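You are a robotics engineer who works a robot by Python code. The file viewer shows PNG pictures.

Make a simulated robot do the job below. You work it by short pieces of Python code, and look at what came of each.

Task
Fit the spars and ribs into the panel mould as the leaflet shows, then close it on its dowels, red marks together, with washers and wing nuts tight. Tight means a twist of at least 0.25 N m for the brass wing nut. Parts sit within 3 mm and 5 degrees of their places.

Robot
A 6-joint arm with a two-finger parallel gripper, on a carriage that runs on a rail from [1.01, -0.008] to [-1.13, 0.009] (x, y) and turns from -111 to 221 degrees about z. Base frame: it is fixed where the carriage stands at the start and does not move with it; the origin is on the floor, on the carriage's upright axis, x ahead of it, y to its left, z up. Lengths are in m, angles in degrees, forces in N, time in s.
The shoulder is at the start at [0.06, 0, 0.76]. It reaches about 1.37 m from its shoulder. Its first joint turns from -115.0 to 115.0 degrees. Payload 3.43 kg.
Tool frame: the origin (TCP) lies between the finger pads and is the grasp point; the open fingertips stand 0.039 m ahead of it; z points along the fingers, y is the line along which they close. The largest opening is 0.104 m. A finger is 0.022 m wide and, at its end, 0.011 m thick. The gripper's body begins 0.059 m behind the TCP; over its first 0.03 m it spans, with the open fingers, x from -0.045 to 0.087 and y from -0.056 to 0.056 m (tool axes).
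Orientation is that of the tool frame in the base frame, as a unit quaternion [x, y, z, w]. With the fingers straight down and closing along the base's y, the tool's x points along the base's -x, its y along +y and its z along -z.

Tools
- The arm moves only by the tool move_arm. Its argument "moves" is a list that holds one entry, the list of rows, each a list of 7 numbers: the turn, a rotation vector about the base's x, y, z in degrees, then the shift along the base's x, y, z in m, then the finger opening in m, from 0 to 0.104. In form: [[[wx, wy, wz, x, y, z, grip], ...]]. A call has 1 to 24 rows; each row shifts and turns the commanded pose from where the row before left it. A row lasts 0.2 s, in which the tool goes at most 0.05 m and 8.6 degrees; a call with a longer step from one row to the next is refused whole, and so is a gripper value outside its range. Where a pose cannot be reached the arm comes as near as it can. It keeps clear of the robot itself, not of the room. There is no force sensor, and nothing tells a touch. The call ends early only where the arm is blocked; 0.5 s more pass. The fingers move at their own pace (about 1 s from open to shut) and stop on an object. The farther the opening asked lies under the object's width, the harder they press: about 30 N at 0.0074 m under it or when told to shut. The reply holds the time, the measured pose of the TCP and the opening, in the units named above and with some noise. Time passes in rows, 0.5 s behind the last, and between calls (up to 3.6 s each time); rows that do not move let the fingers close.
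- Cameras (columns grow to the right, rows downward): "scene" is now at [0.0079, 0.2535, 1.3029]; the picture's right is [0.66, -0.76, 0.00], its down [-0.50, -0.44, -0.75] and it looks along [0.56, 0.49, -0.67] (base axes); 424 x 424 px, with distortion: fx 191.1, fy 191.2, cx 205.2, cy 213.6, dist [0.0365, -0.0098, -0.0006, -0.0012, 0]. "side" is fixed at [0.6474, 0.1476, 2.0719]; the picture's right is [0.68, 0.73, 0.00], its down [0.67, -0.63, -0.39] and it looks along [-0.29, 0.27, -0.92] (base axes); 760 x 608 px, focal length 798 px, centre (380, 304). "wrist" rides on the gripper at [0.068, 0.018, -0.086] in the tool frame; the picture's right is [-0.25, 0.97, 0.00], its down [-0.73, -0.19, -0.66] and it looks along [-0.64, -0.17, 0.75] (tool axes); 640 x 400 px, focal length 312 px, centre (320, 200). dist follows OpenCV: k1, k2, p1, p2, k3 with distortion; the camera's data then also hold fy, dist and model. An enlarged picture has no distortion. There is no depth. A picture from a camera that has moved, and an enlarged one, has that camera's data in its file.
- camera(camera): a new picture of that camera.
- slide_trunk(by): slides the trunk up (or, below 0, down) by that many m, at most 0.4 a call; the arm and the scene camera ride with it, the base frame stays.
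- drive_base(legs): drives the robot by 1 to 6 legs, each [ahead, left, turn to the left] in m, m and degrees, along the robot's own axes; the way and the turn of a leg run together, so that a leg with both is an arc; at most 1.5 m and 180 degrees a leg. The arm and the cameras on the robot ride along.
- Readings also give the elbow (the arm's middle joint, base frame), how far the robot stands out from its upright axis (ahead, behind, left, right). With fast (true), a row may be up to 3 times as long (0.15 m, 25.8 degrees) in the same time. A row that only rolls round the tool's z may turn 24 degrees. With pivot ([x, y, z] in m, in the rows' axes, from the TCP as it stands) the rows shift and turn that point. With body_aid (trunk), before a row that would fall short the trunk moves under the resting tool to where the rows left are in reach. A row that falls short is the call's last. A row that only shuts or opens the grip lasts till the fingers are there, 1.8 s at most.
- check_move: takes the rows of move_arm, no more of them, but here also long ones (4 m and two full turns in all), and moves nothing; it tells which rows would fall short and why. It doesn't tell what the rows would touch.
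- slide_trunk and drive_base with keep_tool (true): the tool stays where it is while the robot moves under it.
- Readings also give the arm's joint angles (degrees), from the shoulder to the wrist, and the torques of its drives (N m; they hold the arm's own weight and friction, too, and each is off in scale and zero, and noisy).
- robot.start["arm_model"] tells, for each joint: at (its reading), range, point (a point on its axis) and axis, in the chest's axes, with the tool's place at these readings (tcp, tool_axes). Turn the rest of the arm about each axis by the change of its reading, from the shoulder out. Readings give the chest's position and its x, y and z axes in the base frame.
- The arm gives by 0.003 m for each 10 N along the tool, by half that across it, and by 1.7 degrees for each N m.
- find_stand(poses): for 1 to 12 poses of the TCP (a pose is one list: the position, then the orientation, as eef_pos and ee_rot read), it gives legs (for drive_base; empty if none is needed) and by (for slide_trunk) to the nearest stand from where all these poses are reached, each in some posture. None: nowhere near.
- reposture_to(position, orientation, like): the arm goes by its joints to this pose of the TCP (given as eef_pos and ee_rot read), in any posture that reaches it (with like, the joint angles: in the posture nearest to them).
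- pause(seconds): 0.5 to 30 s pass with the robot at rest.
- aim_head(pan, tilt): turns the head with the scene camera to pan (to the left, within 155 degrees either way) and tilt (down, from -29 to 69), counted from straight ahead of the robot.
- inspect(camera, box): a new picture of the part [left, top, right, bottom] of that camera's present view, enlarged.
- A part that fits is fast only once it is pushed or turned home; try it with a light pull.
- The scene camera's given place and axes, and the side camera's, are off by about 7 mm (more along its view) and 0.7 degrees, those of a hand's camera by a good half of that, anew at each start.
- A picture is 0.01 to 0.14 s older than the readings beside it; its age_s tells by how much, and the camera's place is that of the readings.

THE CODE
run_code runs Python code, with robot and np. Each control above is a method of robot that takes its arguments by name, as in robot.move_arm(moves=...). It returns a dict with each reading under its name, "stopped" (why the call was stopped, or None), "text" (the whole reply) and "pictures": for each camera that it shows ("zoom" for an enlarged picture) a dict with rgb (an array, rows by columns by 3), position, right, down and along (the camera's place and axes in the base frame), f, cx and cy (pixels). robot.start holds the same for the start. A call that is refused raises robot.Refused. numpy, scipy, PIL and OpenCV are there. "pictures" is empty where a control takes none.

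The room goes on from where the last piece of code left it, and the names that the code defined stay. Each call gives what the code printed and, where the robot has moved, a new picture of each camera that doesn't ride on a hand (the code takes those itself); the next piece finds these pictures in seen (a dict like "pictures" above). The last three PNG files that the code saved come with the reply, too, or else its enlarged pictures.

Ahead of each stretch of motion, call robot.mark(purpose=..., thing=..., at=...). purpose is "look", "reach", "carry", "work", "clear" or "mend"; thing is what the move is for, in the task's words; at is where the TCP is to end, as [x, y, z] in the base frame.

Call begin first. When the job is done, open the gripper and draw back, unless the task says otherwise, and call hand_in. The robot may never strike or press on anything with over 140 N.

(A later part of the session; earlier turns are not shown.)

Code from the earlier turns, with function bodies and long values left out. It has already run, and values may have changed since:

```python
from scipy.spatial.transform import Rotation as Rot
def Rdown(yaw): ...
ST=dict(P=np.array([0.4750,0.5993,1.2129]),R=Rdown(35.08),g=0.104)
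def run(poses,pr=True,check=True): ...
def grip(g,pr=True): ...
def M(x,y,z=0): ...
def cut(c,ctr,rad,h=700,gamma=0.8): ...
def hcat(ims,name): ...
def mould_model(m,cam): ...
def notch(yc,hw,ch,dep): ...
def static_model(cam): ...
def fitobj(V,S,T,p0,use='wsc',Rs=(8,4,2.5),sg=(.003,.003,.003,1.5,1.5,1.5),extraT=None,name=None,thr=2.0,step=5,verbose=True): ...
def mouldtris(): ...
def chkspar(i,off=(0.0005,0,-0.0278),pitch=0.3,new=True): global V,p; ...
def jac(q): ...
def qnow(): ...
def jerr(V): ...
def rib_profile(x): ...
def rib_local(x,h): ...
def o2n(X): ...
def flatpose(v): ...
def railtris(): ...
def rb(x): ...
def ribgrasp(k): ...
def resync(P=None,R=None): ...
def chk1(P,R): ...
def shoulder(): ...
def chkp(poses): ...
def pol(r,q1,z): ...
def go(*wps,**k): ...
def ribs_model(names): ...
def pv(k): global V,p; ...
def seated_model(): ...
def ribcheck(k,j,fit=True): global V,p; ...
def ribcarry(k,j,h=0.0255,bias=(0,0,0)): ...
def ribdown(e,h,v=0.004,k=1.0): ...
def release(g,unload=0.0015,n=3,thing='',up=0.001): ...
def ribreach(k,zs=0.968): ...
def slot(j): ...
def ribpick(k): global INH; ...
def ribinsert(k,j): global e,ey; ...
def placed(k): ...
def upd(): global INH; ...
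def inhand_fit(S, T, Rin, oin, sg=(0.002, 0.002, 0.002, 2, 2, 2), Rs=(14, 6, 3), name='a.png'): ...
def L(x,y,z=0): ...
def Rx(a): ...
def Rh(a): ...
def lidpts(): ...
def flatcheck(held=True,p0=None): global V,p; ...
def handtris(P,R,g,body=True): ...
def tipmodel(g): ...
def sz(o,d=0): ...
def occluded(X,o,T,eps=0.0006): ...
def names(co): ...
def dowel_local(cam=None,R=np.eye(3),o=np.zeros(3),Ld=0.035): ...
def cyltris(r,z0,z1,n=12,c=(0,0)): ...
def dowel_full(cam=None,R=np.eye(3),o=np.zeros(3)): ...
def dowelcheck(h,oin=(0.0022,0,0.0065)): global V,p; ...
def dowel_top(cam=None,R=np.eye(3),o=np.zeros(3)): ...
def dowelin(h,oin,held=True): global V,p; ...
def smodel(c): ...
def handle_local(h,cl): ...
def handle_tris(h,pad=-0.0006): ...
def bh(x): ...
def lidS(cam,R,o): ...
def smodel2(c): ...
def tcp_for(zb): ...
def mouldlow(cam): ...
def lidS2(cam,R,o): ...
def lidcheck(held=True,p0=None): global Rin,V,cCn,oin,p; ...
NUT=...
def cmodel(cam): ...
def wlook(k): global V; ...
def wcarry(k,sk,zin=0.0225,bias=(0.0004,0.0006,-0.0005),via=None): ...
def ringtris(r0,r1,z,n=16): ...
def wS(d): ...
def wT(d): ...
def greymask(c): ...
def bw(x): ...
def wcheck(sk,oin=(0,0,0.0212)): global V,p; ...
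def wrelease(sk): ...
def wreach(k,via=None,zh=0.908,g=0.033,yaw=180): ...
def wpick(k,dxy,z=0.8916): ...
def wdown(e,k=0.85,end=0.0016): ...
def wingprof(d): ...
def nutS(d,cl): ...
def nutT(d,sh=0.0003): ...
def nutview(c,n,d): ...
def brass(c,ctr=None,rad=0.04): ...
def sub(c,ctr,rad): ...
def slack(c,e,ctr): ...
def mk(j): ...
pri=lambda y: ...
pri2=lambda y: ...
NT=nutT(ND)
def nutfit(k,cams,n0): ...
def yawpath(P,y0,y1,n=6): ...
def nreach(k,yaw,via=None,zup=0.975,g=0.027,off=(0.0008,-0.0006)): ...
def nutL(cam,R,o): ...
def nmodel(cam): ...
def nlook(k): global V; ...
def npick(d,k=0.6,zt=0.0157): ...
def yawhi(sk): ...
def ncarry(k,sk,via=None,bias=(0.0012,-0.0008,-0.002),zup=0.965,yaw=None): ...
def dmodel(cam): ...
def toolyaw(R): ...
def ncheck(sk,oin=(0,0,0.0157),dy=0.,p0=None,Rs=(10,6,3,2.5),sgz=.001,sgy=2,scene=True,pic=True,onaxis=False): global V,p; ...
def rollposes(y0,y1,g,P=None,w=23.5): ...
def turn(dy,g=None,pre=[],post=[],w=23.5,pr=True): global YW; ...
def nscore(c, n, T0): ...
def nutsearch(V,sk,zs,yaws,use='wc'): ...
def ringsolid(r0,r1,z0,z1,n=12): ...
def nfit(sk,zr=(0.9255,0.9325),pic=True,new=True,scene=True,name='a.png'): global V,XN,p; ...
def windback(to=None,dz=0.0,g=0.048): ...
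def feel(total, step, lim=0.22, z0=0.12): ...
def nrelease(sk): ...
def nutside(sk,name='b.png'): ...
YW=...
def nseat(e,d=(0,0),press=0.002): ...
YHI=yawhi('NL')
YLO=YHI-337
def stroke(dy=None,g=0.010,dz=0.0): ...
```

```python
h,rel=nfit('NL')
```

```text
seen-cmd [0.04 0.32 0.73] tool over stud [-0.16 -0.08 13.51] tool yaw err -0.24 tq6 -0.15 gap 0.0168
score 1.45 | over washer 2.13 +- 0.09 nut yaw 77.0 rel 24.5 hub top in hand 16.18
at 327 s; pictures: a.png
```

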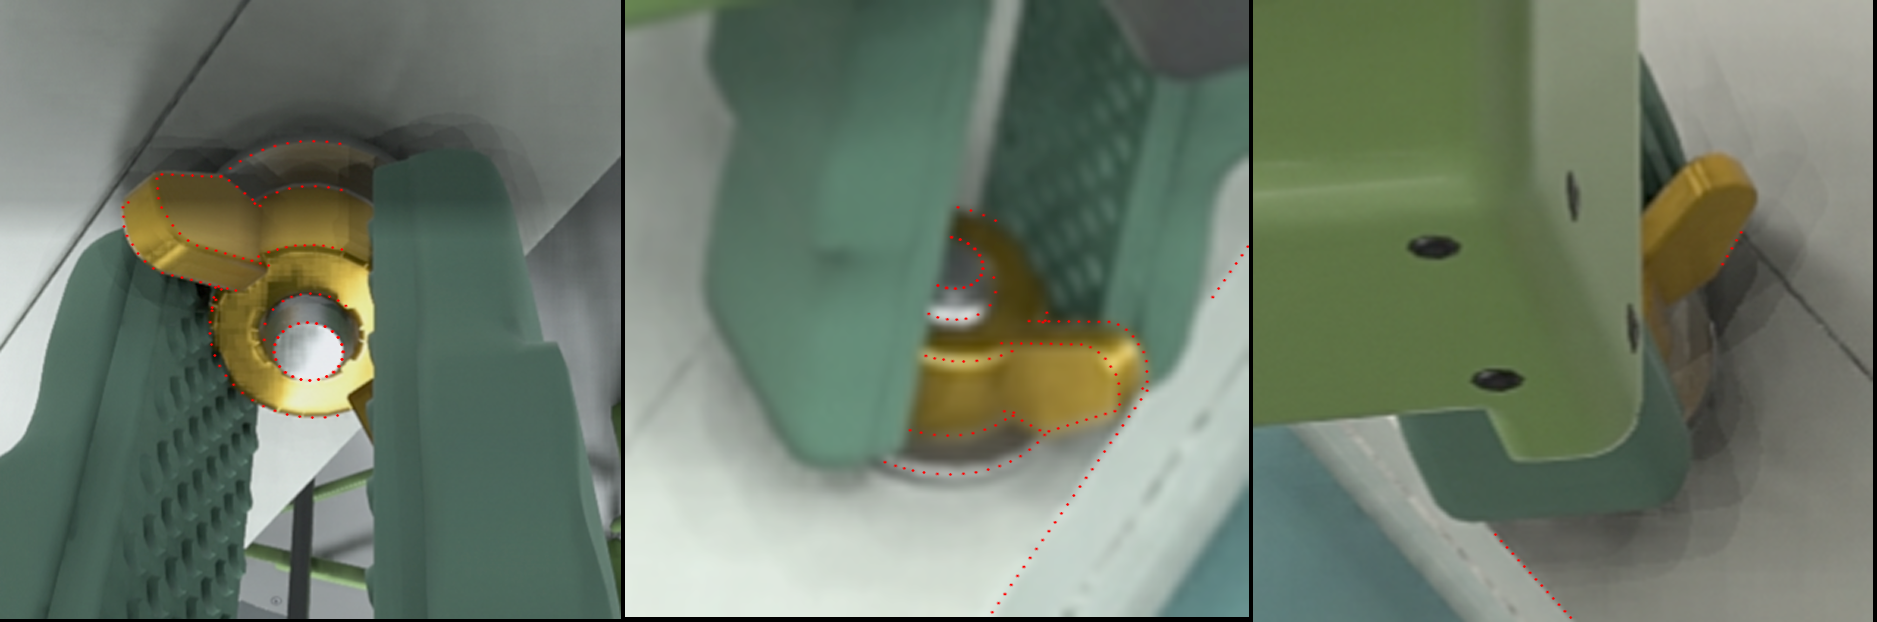

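```python
def stroke(dy=None,g=0.010,dz=0.0):
    windback(dz=dz)
    r=turn((YLO-YW) if dy is None else dy,pre=[(ST['P'].copy(),ST['R'],g)])
    assert 0.015<r['finger_gap']<0.0188 and r['joint torques'][6]-0.12<0.2,'check'
    return r
YHI+=0.7;YLO+=1.0
r=stroke()
```

```text
t 331.6 rows 17 stop None cmd [0.046  0.315  0.9437] err mm [-1.1  2.   2.7] deg [-0.13 -0.39 -0.08] gap 0.0478 
   q [0.1, 15.6, 0.0, 146.6, -1.2, 17.6, -167.8] tq [4.55, -31.85, 0.68, -1.39, -0.31, -0.56, 0.31] chest z 0.9338
t 336.8 rows 17 stop None cmd [0.046  0.315  0.9437] err mm [-0.7  1.2  0.9] deg [-0.41 -0.21 -0.63] gap 0.0166 
   q [0.2, 15.8, 0.0, 146.6, -1.1, 17.7, 169.2] tq [3.16, -32.34, 1.34, -2.21, 0.08, -0.69, 0.1] chest z 0.9338
at 337 s; pictures: scene, side
```

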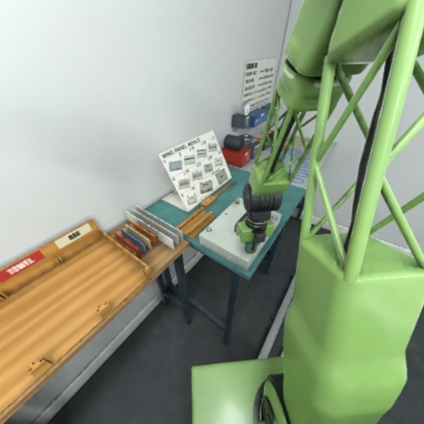

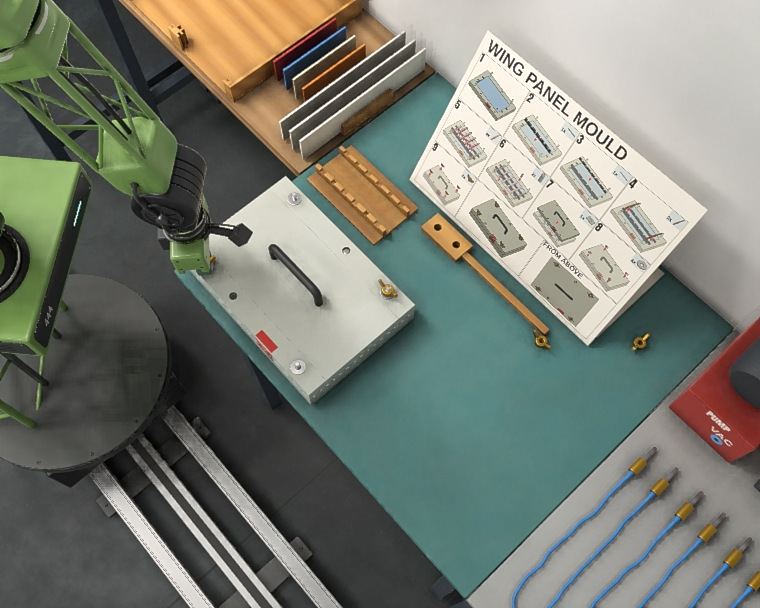

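```python
h,rel=nfit('NL')
```

```text
seen-cmd [-0.    0.19  1.49] tool over stud [-0.2  -0.21 14.27] tool yaw err -0.61 tq6 0.1 gap 0.0166
score 1.41 | over washer 0.87 +- 0.09 nut yaw 77.6 rel 24.5 hub top in hand 18.2
at 337 s; pictures: a.png
```

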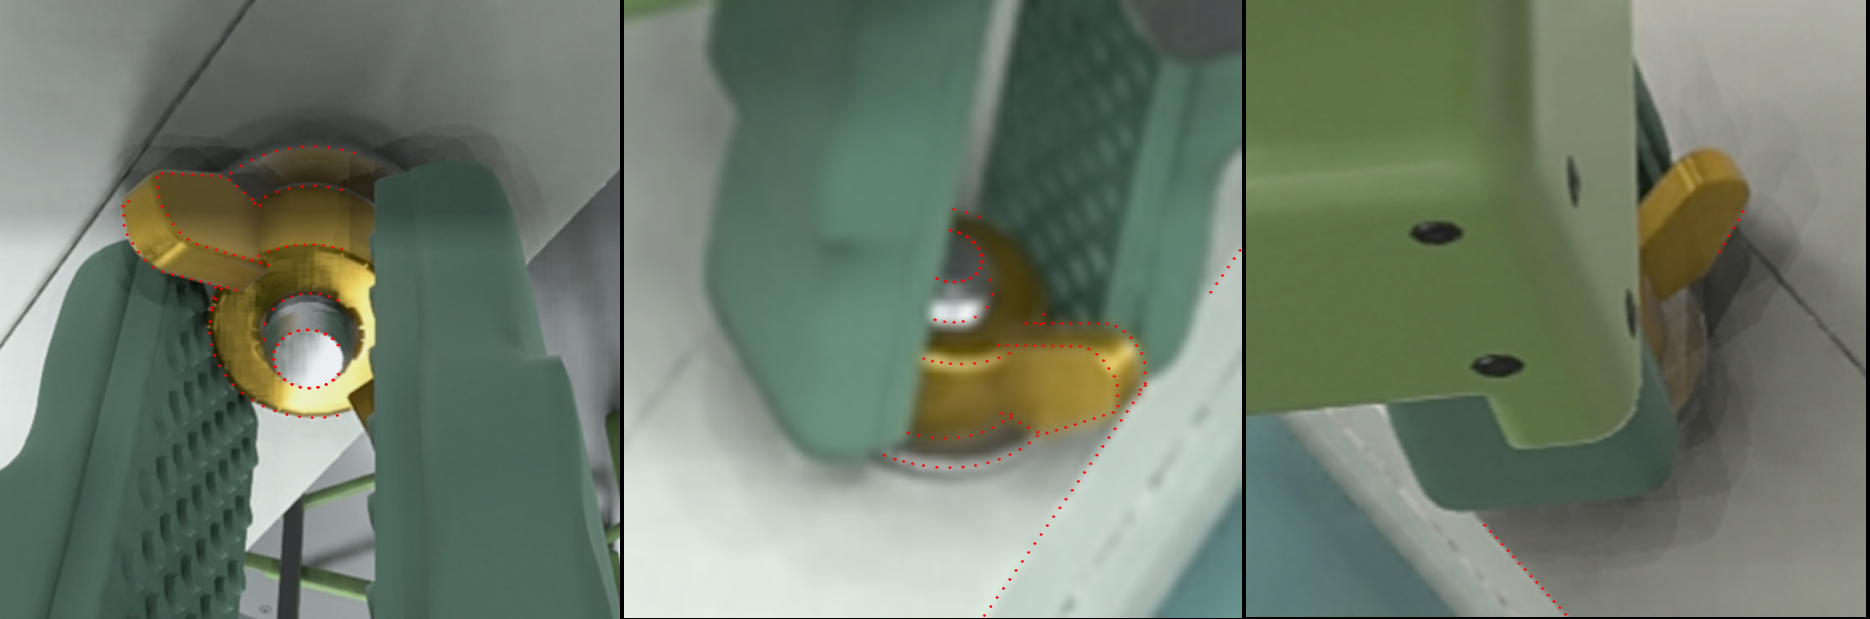

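```python
def tighten(first=35,target=0.53,z0=0.12):
    windback();r=turn(-first,pre=[(ST['P'].copy(),ST['R'],0.010)])
    for i in range(24):
        tq=r['joint torques'][6]-z0
        if tq>=target-0.08: break
        d=14 if tq<0.12 else float(np.clip((target-tq)/0.024,4,14))
        if YW-d<YLO: print('end of travel');break
        r=turn(-d,pr=False,w=47.)
        er=(toolyaw(Rot.from_quat(r['ee_rot']).as_matrix())-YW+180)%360-180
        print('t',r['t'],'YW',round(YW,1),'tq6',r['joint torques'][6],'gap',r['finger_gap'],'yaw err',round(er,2),r['stopped'])
        if r['stopped'] or r['finger_gap']>0.0205: break
tighten()
```

```text
t 341.8 rows 17 stop None cmd [0.046  0.315  0.9437] err mm [-0.7  1.4  1.3] deg [ 0.17 -0.19  0.14] gap 0.0479 
   q [0.2, 15.7, 0.0, 146.7, -0.7, 17.4, -168.6] tq [5.51, -30.27, 1.46, -1.32, -0.32, -0.53, 0.22] chest z 0.9338
t 343.4 rows 4 stop None cmd [0.046  0.315  0.9437] err mm [-0.8  2.3  1.8] deg [-0.35 -0.22  0.41] gap 0.0168 
   q [0.1, 15.8, 0.0, 146.6, -1.5, 17.6, -132.9] tq [4.17, -30.37, 1.37, -1.72, -0.09, -0.55, 0.09] chest z 0.9338
t 344.0 YW 161.5 tq6 0.05 gap 0.0173 yaw err 0.24 None
t 344.5 YW 147.5 tq6 0.5 gap 0.0178 yaw err 0.86 None
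t 345.0 YW 141.2 tq6 0.61 gap 0.0181 yaw err 0.87 None
at 345 s; pictures: scene, side
```

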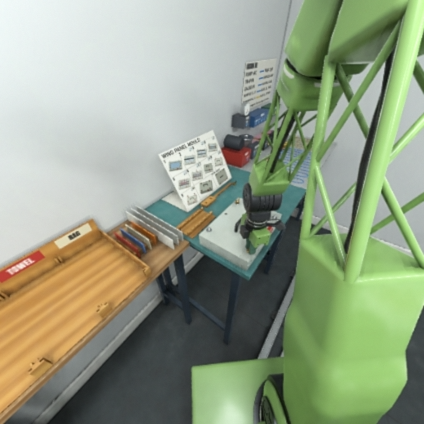

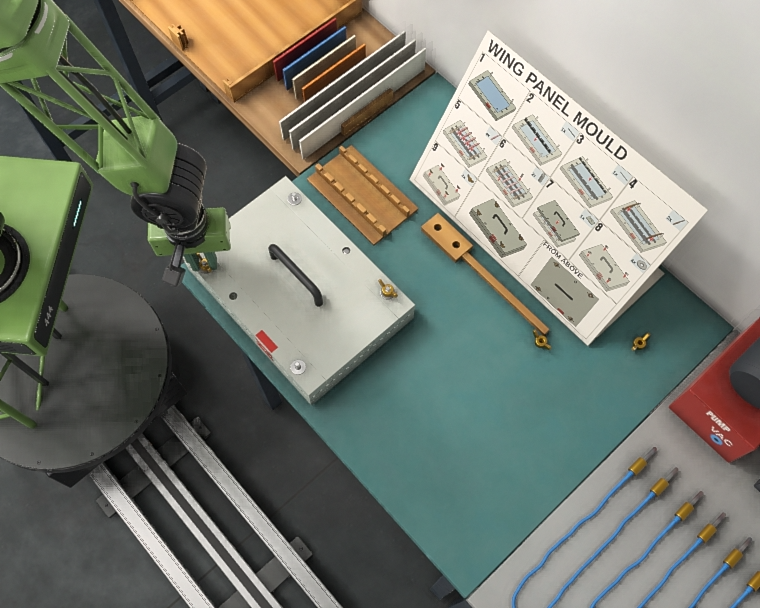

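```python
h,rel=nfit('NL')
```

```text
seen-cmd [0.06 0.27 1.79] tool over stud [-0.14 -0.13 14.57] tool yaw err 1.01 tq6 0.61 gap 0.0181
score 1.68 | over washer 0.68 +- 0.08 nut yaw 174.1 rel 31.9 hub top in hand 18.69
at 345 s; pictures: a.png
```

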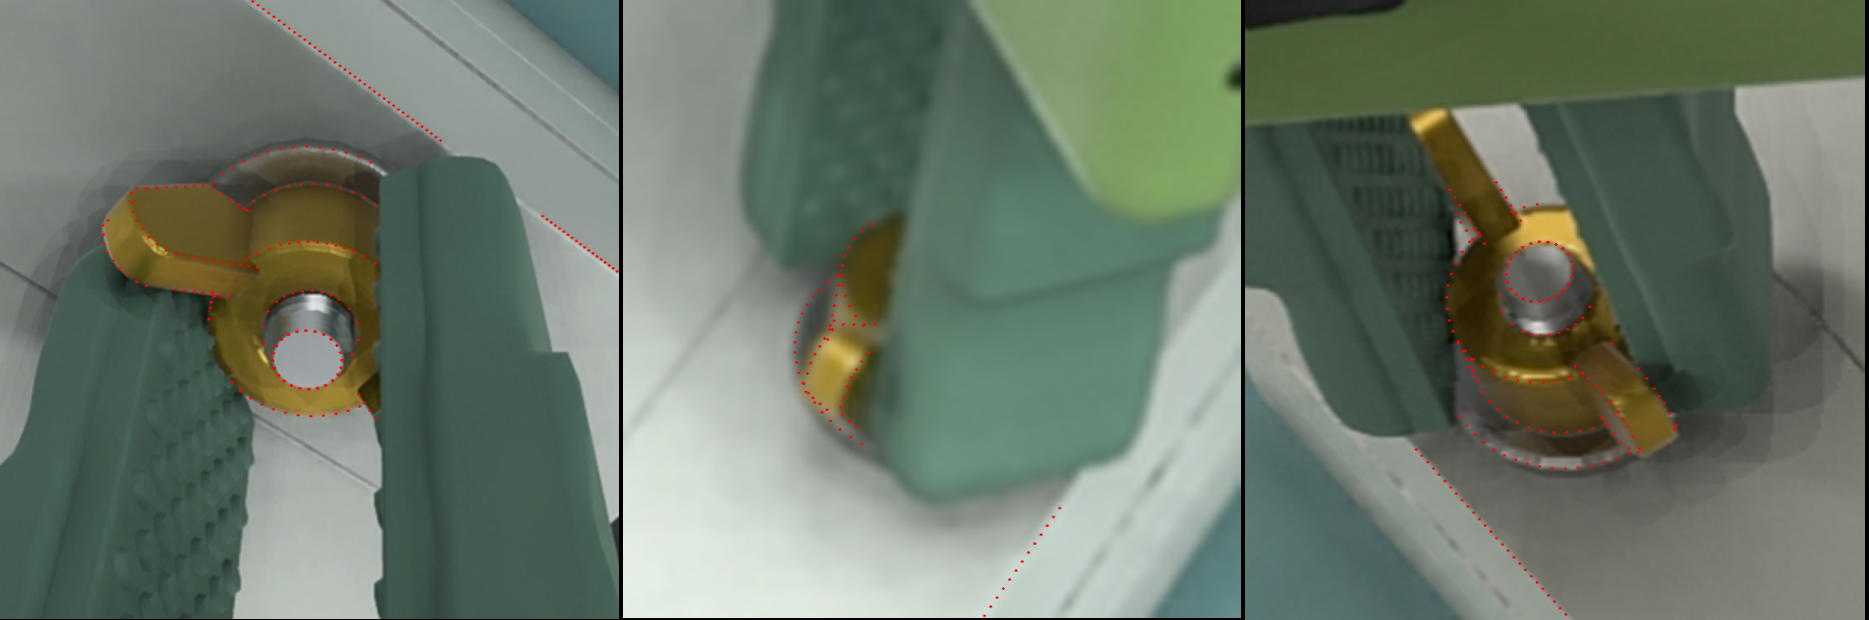

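```python
nrelease('NL')
n=NUT['A'];P0=ST['P'].copy()
robot.mark(purpose='reach',thing='wing nut',at=[float(n[0]),float(n[1]),0.8988])
go(((P0[0],P0[1],1.003),None,None,0.028),((0.28,0.484,1.003),Rdown(112),0.049),((n[0]+0.001,n[1]-0.0012,0.958),Rdown(88.5),0.049),((n[0]+0.001,n[1]-0.0012,0.913),None,0.049,0.018),rnd=0.025)
```

```text
t 345.5 rows 1 stop None cmd [0.046  0.315  0.9437] err mm [-1.2  2.5  3.7] deg [-0.33 -0.25  0.  ] gap 0.0267 
   q [0.0, 15.7, 0.0, 146.5, -1.2, 17.8, -98.5] tq [5.82, -30.81, 0.66, -1.13, -0.34, -0.44, 0.14] chest z 0.9338
t 350.0 rows 20 stop None cmd [0.4939 0.636  0.913 ] err mm [-1.6  2.4  3.1] deg [-0.16  0.16 -0.44] gap 0.0488 
   q [3.5, 49.7, 0.0, 73.5, 0.0, 56.9, -50.1] tq [5.13, -70.22, 0.67, -9.01, -0.39, -0.63, 0.03] chest z 0.9338
at 350 s; pictures: scene, side
```

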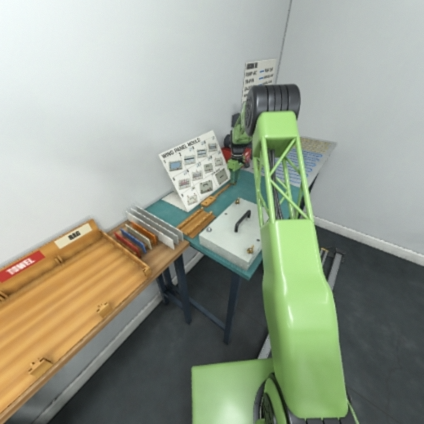

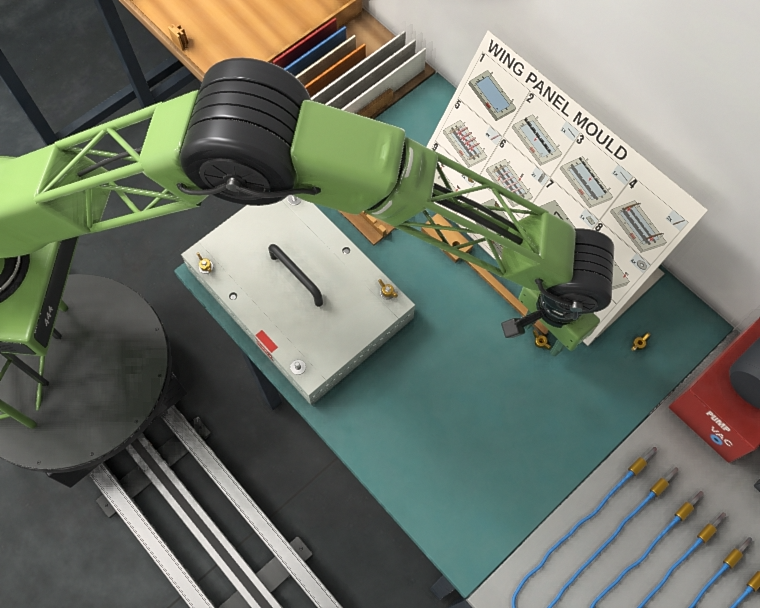

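```python
d=nlook('A');_=nutside('NL')
```

```text
seen-cmd [-1.36  1.56  1.94] [-0.2   0.16 -0.36] to nut [-0.36  0.36 44.04] readings [-0.6  1.2 45.2] [-0.5 -0.1 43.4]
NL nut now [-0.2  -0.01  0.56] 173.8 was 174.1
at 350 s; pictures: a.png, b.png
```

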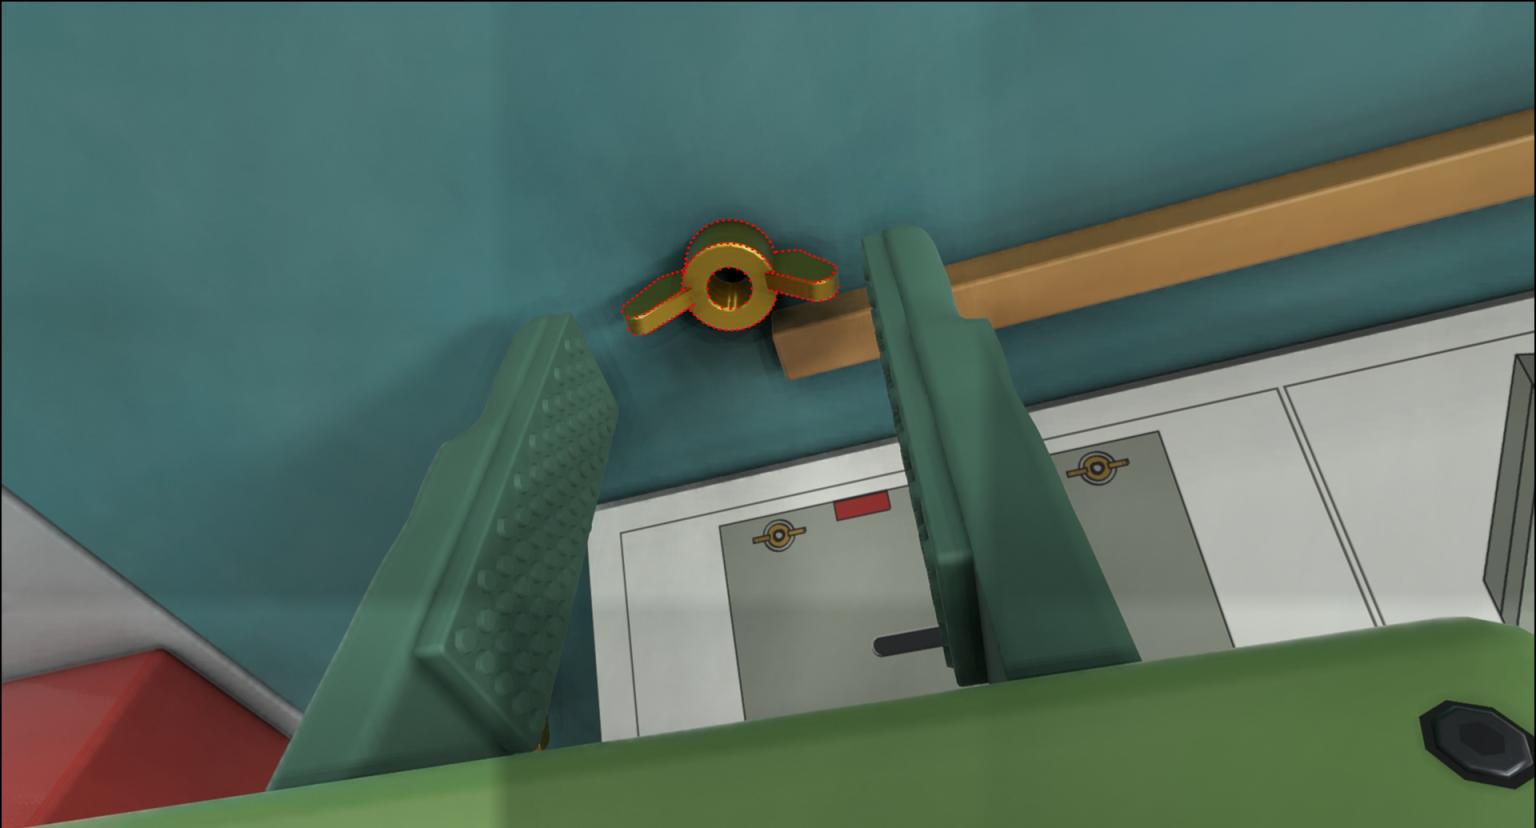

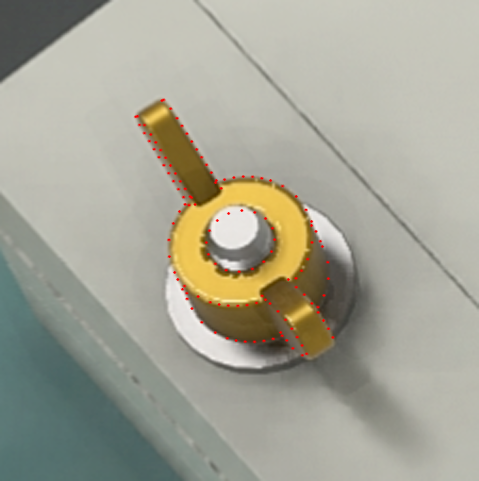

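```python
P0=ST['P'].copy()
go((P0+[0.0002,-0.0005,-(d[2]-0.0279)],None,ST['g'],0.008))
r=grip(0.0345)
```

```text
t 351.4 rows 5 stop None cmd [0.4941 0.6355 0.8969] err mm [-0.7  1.7  1.5] deg [-0.16  0.16 -0.44] gap 0.0488 
   q [3.5, 50.4, 0.0, 74.3, 0.0, 55.5, -50.1] tq [4.54, -71.38, 1.22, -9.66, -0.3, -0.55, 0.08] chest z 0.9338
t 352.4 rows 1 stop None cmd [0.4941 0.6355 0.8969] err mm [-1.1  2.9  2.2] deg [-0.16  0.16 -0.44] gap 0.0408 
   q [3.5, 50.4, 0.0, 74.2, 0.0, 55.5, -50.1] tq [5.16, -70.12, 1.0, -9.56, -0.34, -0.46, 0.12] chest z 0.9338
at 352 s; pictures: scene, side
```

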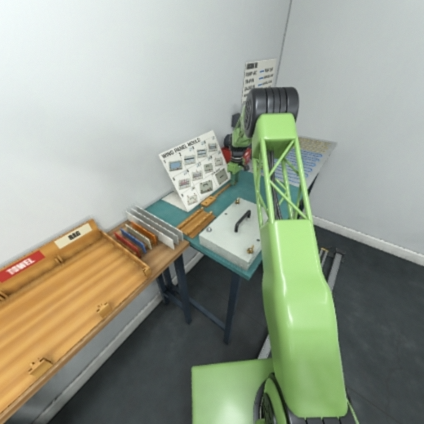

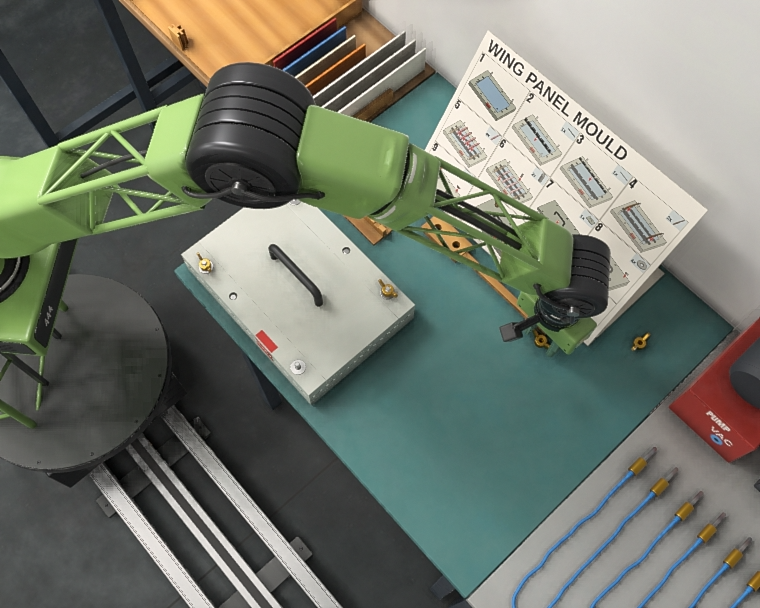

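```python
Rn0=np.array([[0,1,0],[1,0,0],[0,0,-1.]])
Rn,on=inhand_fit(nutL,NT,Rn0,np.array([0,0,0.0279]),sg=(.001,.0005,.001,4,3,3),Rs=(10,6,3))
print(on*1000,Rot.from_matrix(Rn@Rn0.T).as_rotvec(degrees=True))
```

```text
n [241] med [0.48]
pose [ 0.     -0.      0.0276  3.561  -0.415   0.8316] sd mm [0.13 0.12 0.16] [0.17 0.16 0.21] slack mm [array([-0.,  0.,  0.])]
[ 0.0018 -0.036  27.5704] [ 0.8442 -0.3891  3.564 ]
at 352 s; pictures: a.png
```

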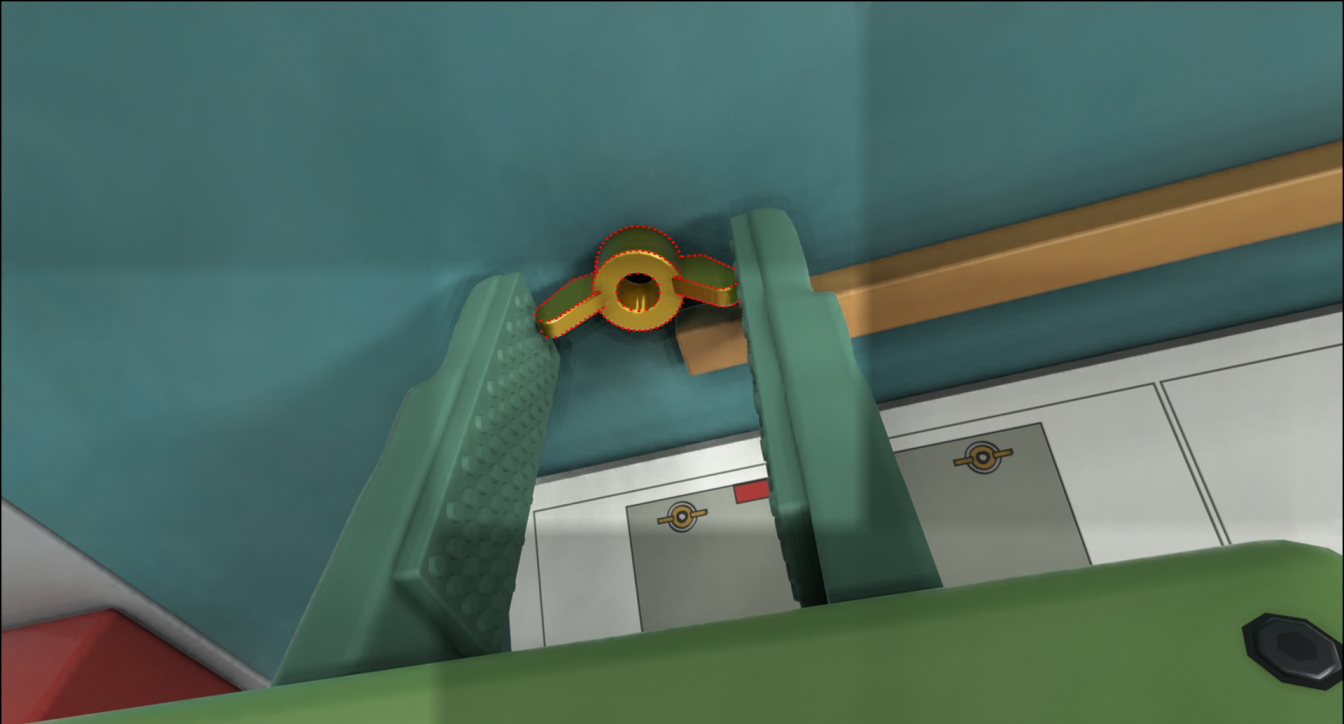

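```python
YW=ncarry('A','NR',yaw=118.5,bias=(0.0006,-0.0012,0.0119-0.002),zup=0.975)
```

```text
t 356.3 rows 17 stop None cmd [0.2767 0.3129 0.97  ] err mm [-2.9  0.9  1.1] deg [-0.34  0.33 -0.19] gap 0.0408 
   q [15.0, 23.6, 0.0, 123.4, -0.2, 33.5, -91.5] tq [4.58, -43.16, 1.42, -5.54, -0.45, -0.49, 0.12] chest z 0.9338
at 356 s; pictures: scene, side
```

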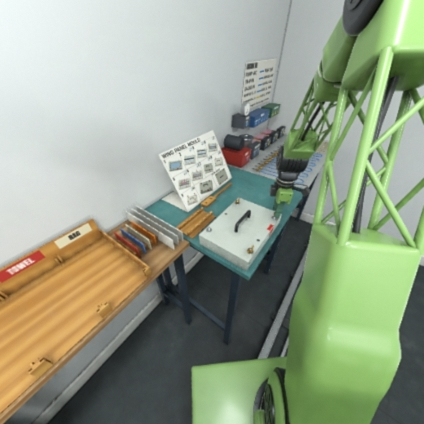

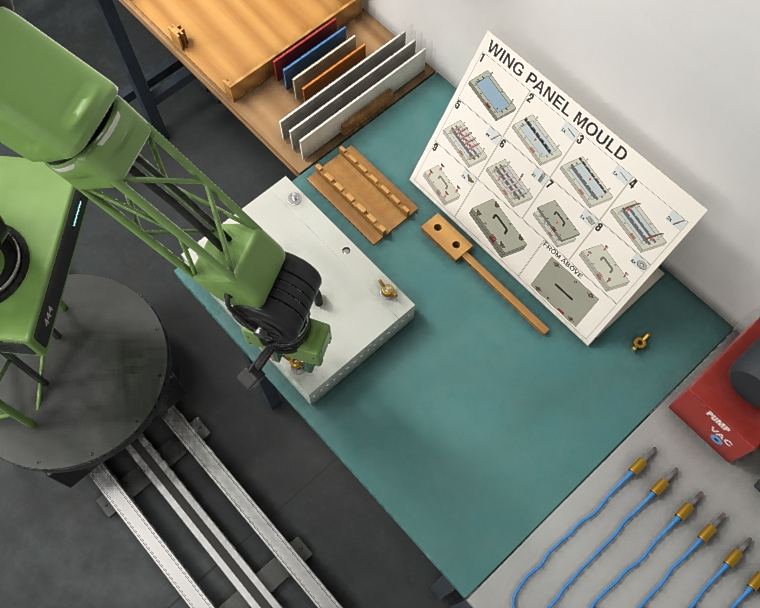

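```python
e,oin=ncheck('NR',on,dy=86.4)
```

```text
seen-cmd [-1.93  0.09  1.95] [-0.37  0.38 -0.26] tool over stud [-1.33 -1.11 41.05]
underside off [-1.4 -0.9  2.2] over washer 17.47 axis lean [-0.16 -0.27] nut yaw 204.9 rel 86.6 in hand [-0.26 -0.24 28.38]
at 356 s; pictures: a.png
```

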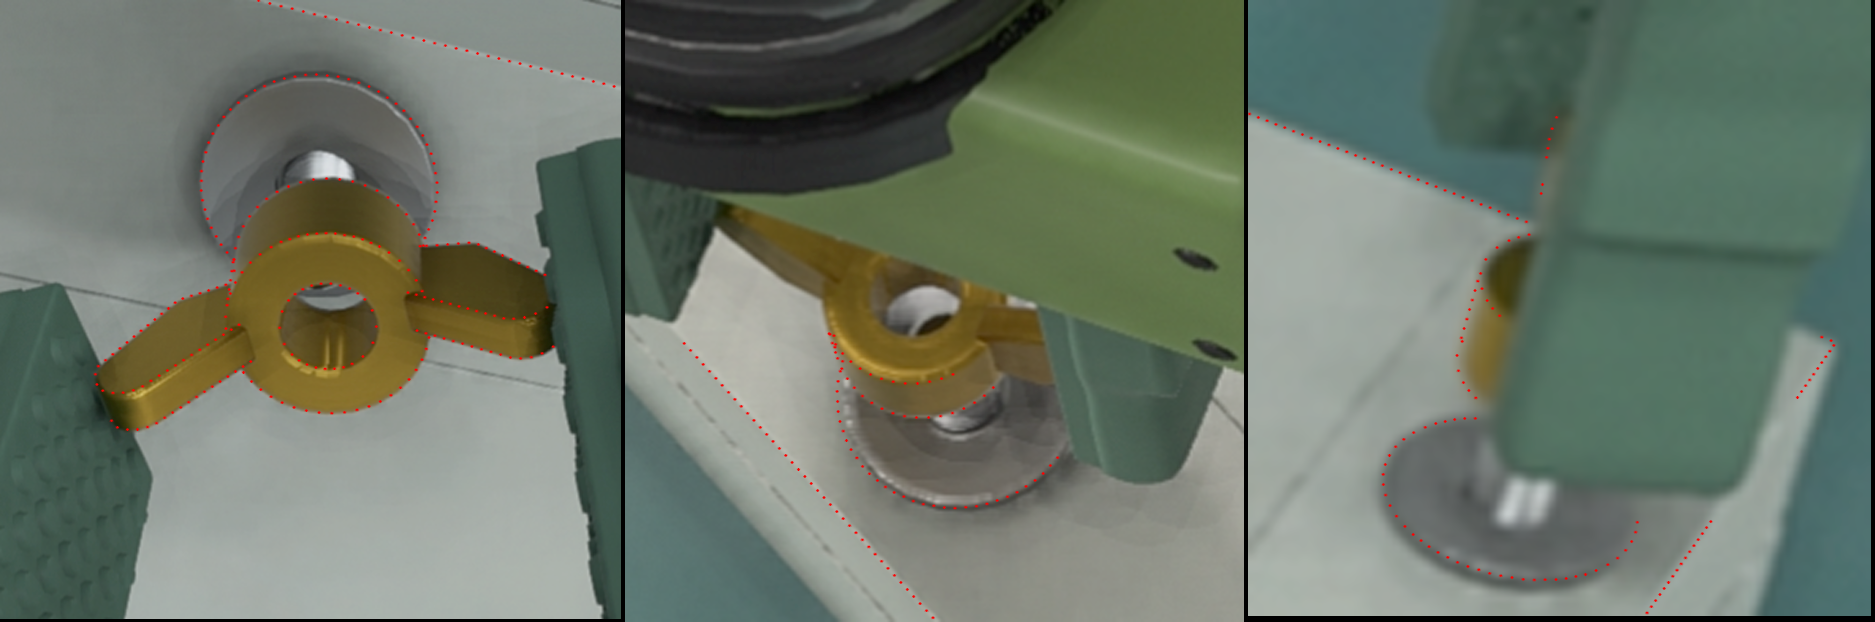

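```python
P0=ST['P'].copy()
run([(P0+[0.0006,0.0004,-0.0004],ST['R'],ST['g']),(P0+[0.0009,0.0006,-0.0009],ST['R'],ST['g'])])
```

```text
t 356.9 rows 2 stop None cmd [0.2776 0.3135 0.9691] err mm [-0.9  2.   2.3] deg [-0.34  0.33 -0.19] gap 0.0408 
   q [14.9, 23.7, 0.0, 123.1, -0.2, 33.6, -91.4] tq [3.94, -43.47, 1.04, -5.47, -0.39, -0.46, 0.16] chest z 0.9338
at 357 s; pictures: scene, side
```

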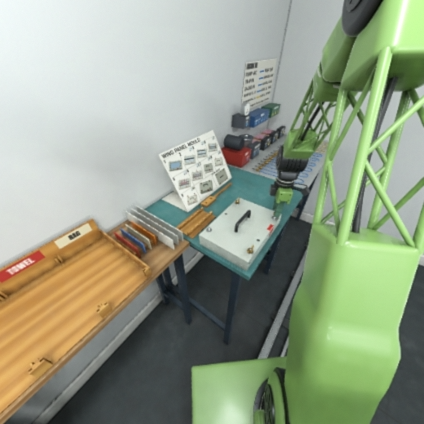

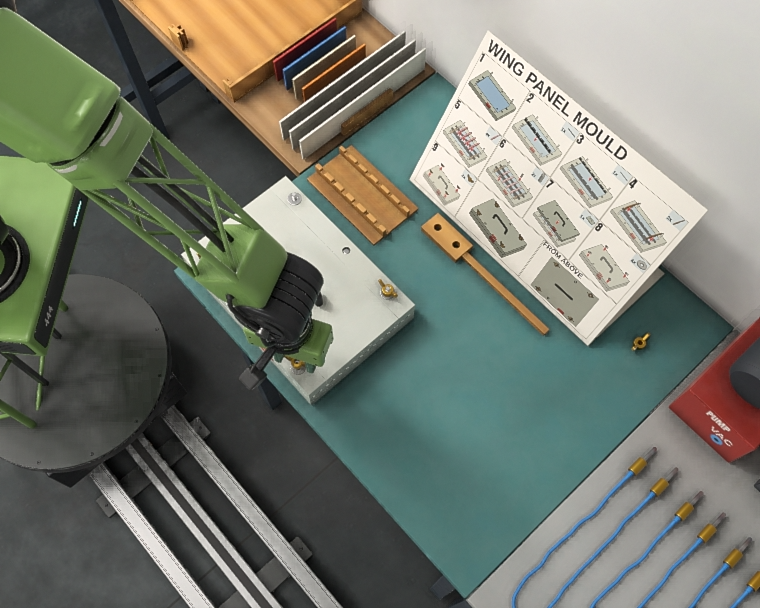

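```python
e,oin=ncheck('NR',oin,dy=86.4)
```

```text
seen-cmd [-1.    1.08  2.39] [-0.4   0.35 -0.2 ] tool over stud [ 0.5   0.48 40.59]
underside off [0.42 0.52 1.77] over washer 17.04 axis lean [ 0.03 -0.15] nut yaw 205.1 rel 86.8 in hand [-0.14 -0.18 28.35]
at 357 s; pictures: a.png
```

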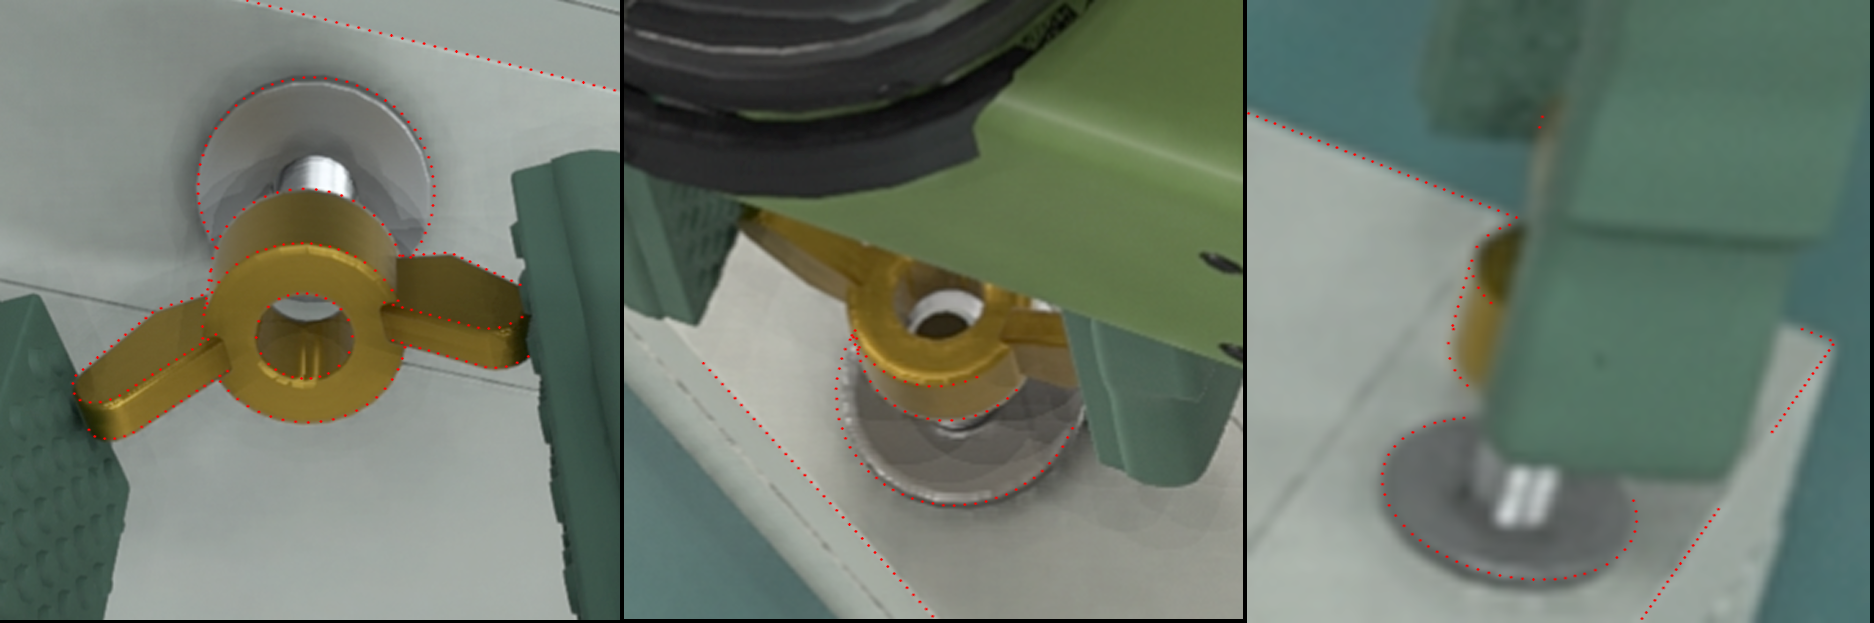

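```python
nseat(e,(-0.0001,-0.0001),press=0.0022)
```

```text
t 358.1 rows 5 stop None cmd [0.2775 0.3134 0.9552] err mm [-2.1  1.2  3.9] deg [-0.34  0.33 -0.19] gap 0.0408 
   q [15.0, 24.6, 0.0, 123.8, -0.1, 32.1, -91.5] tq [4.28, -38.92, 0.87, -2.44, -0.45, -0.76, 0.15] chest z 0.934
at 358 s; pictures: scene, side
```

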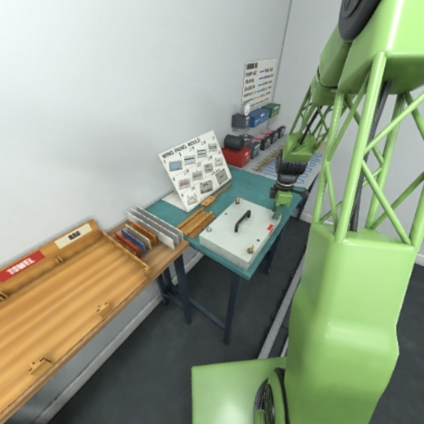

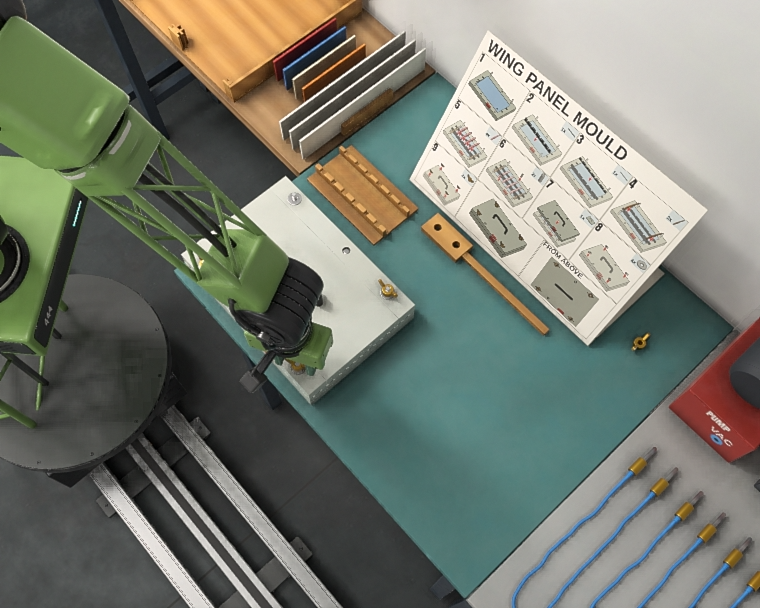

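```python
h,rel=nfit('NR')
```

```text
seen-cmd [-1.12  0.5   4.18] tool over stud [ 0.28 -0.2  28.54] tool yaw err -0.16 tq6 0.15 gap 0.0408
score 2.29 | over washer 5.47 +- 0.08 nut yaw 25.0 rel 86.7 hub top in hand 27.87
at 358 s; pictures: a.png
```

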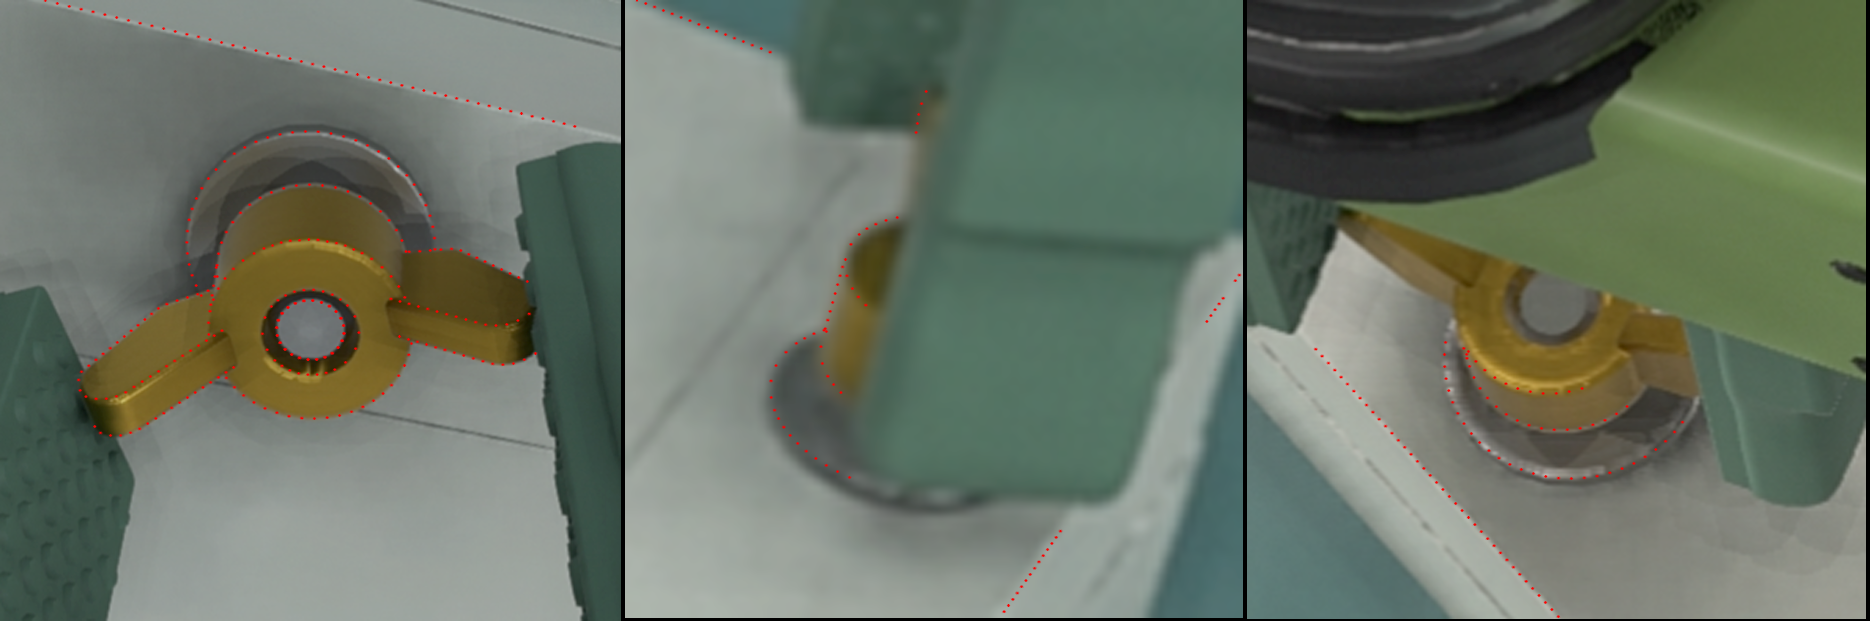

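```python
YHI=yawhi('NR');YLO=YHI-336.5;N0=25.0
robot.mark(purpose='work',thing='wing nut',at=[float(a) for a in ST['P']])
r=turn(YLO-YW);print(YW)
```

```text
t 361.7 rows 12 stop None cmd [0.2775 0.3134 0.9552] err mm [-1.2  2.2  2.1] deg [-0.25  0.03 -0.11] gap 0.0408 
   q [14.9, 24.6, 0.0, 124.0, -0.2, 31.5, 166.8] tq [3.94, -41.69, 0.84, -7.06, -0.24, -1.66, 0.09] chest z 0.9338
-139.9060778160332
at 362 s; pictures: scene, side
```

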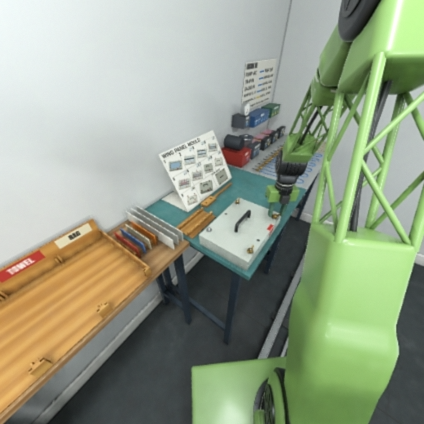

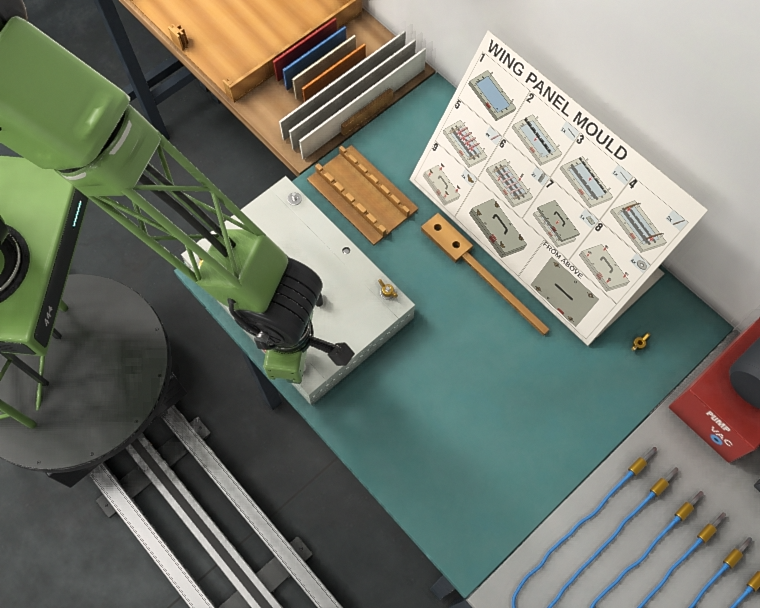

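```python
h,rel=nfit('NR')
```

```text
seen-cmd [-1.14  0.72  2.7 ] tool over stud [ 0.26  0.02 27.06] tool yaw err 0.08 tq6 0.09 gap 0.0408
score 2.14 | over washer 4.45 +- 0.07 nut yaw 127.5 rel 87.3 hub top in hand 27.41
at 362 s; pictures: a.png
```

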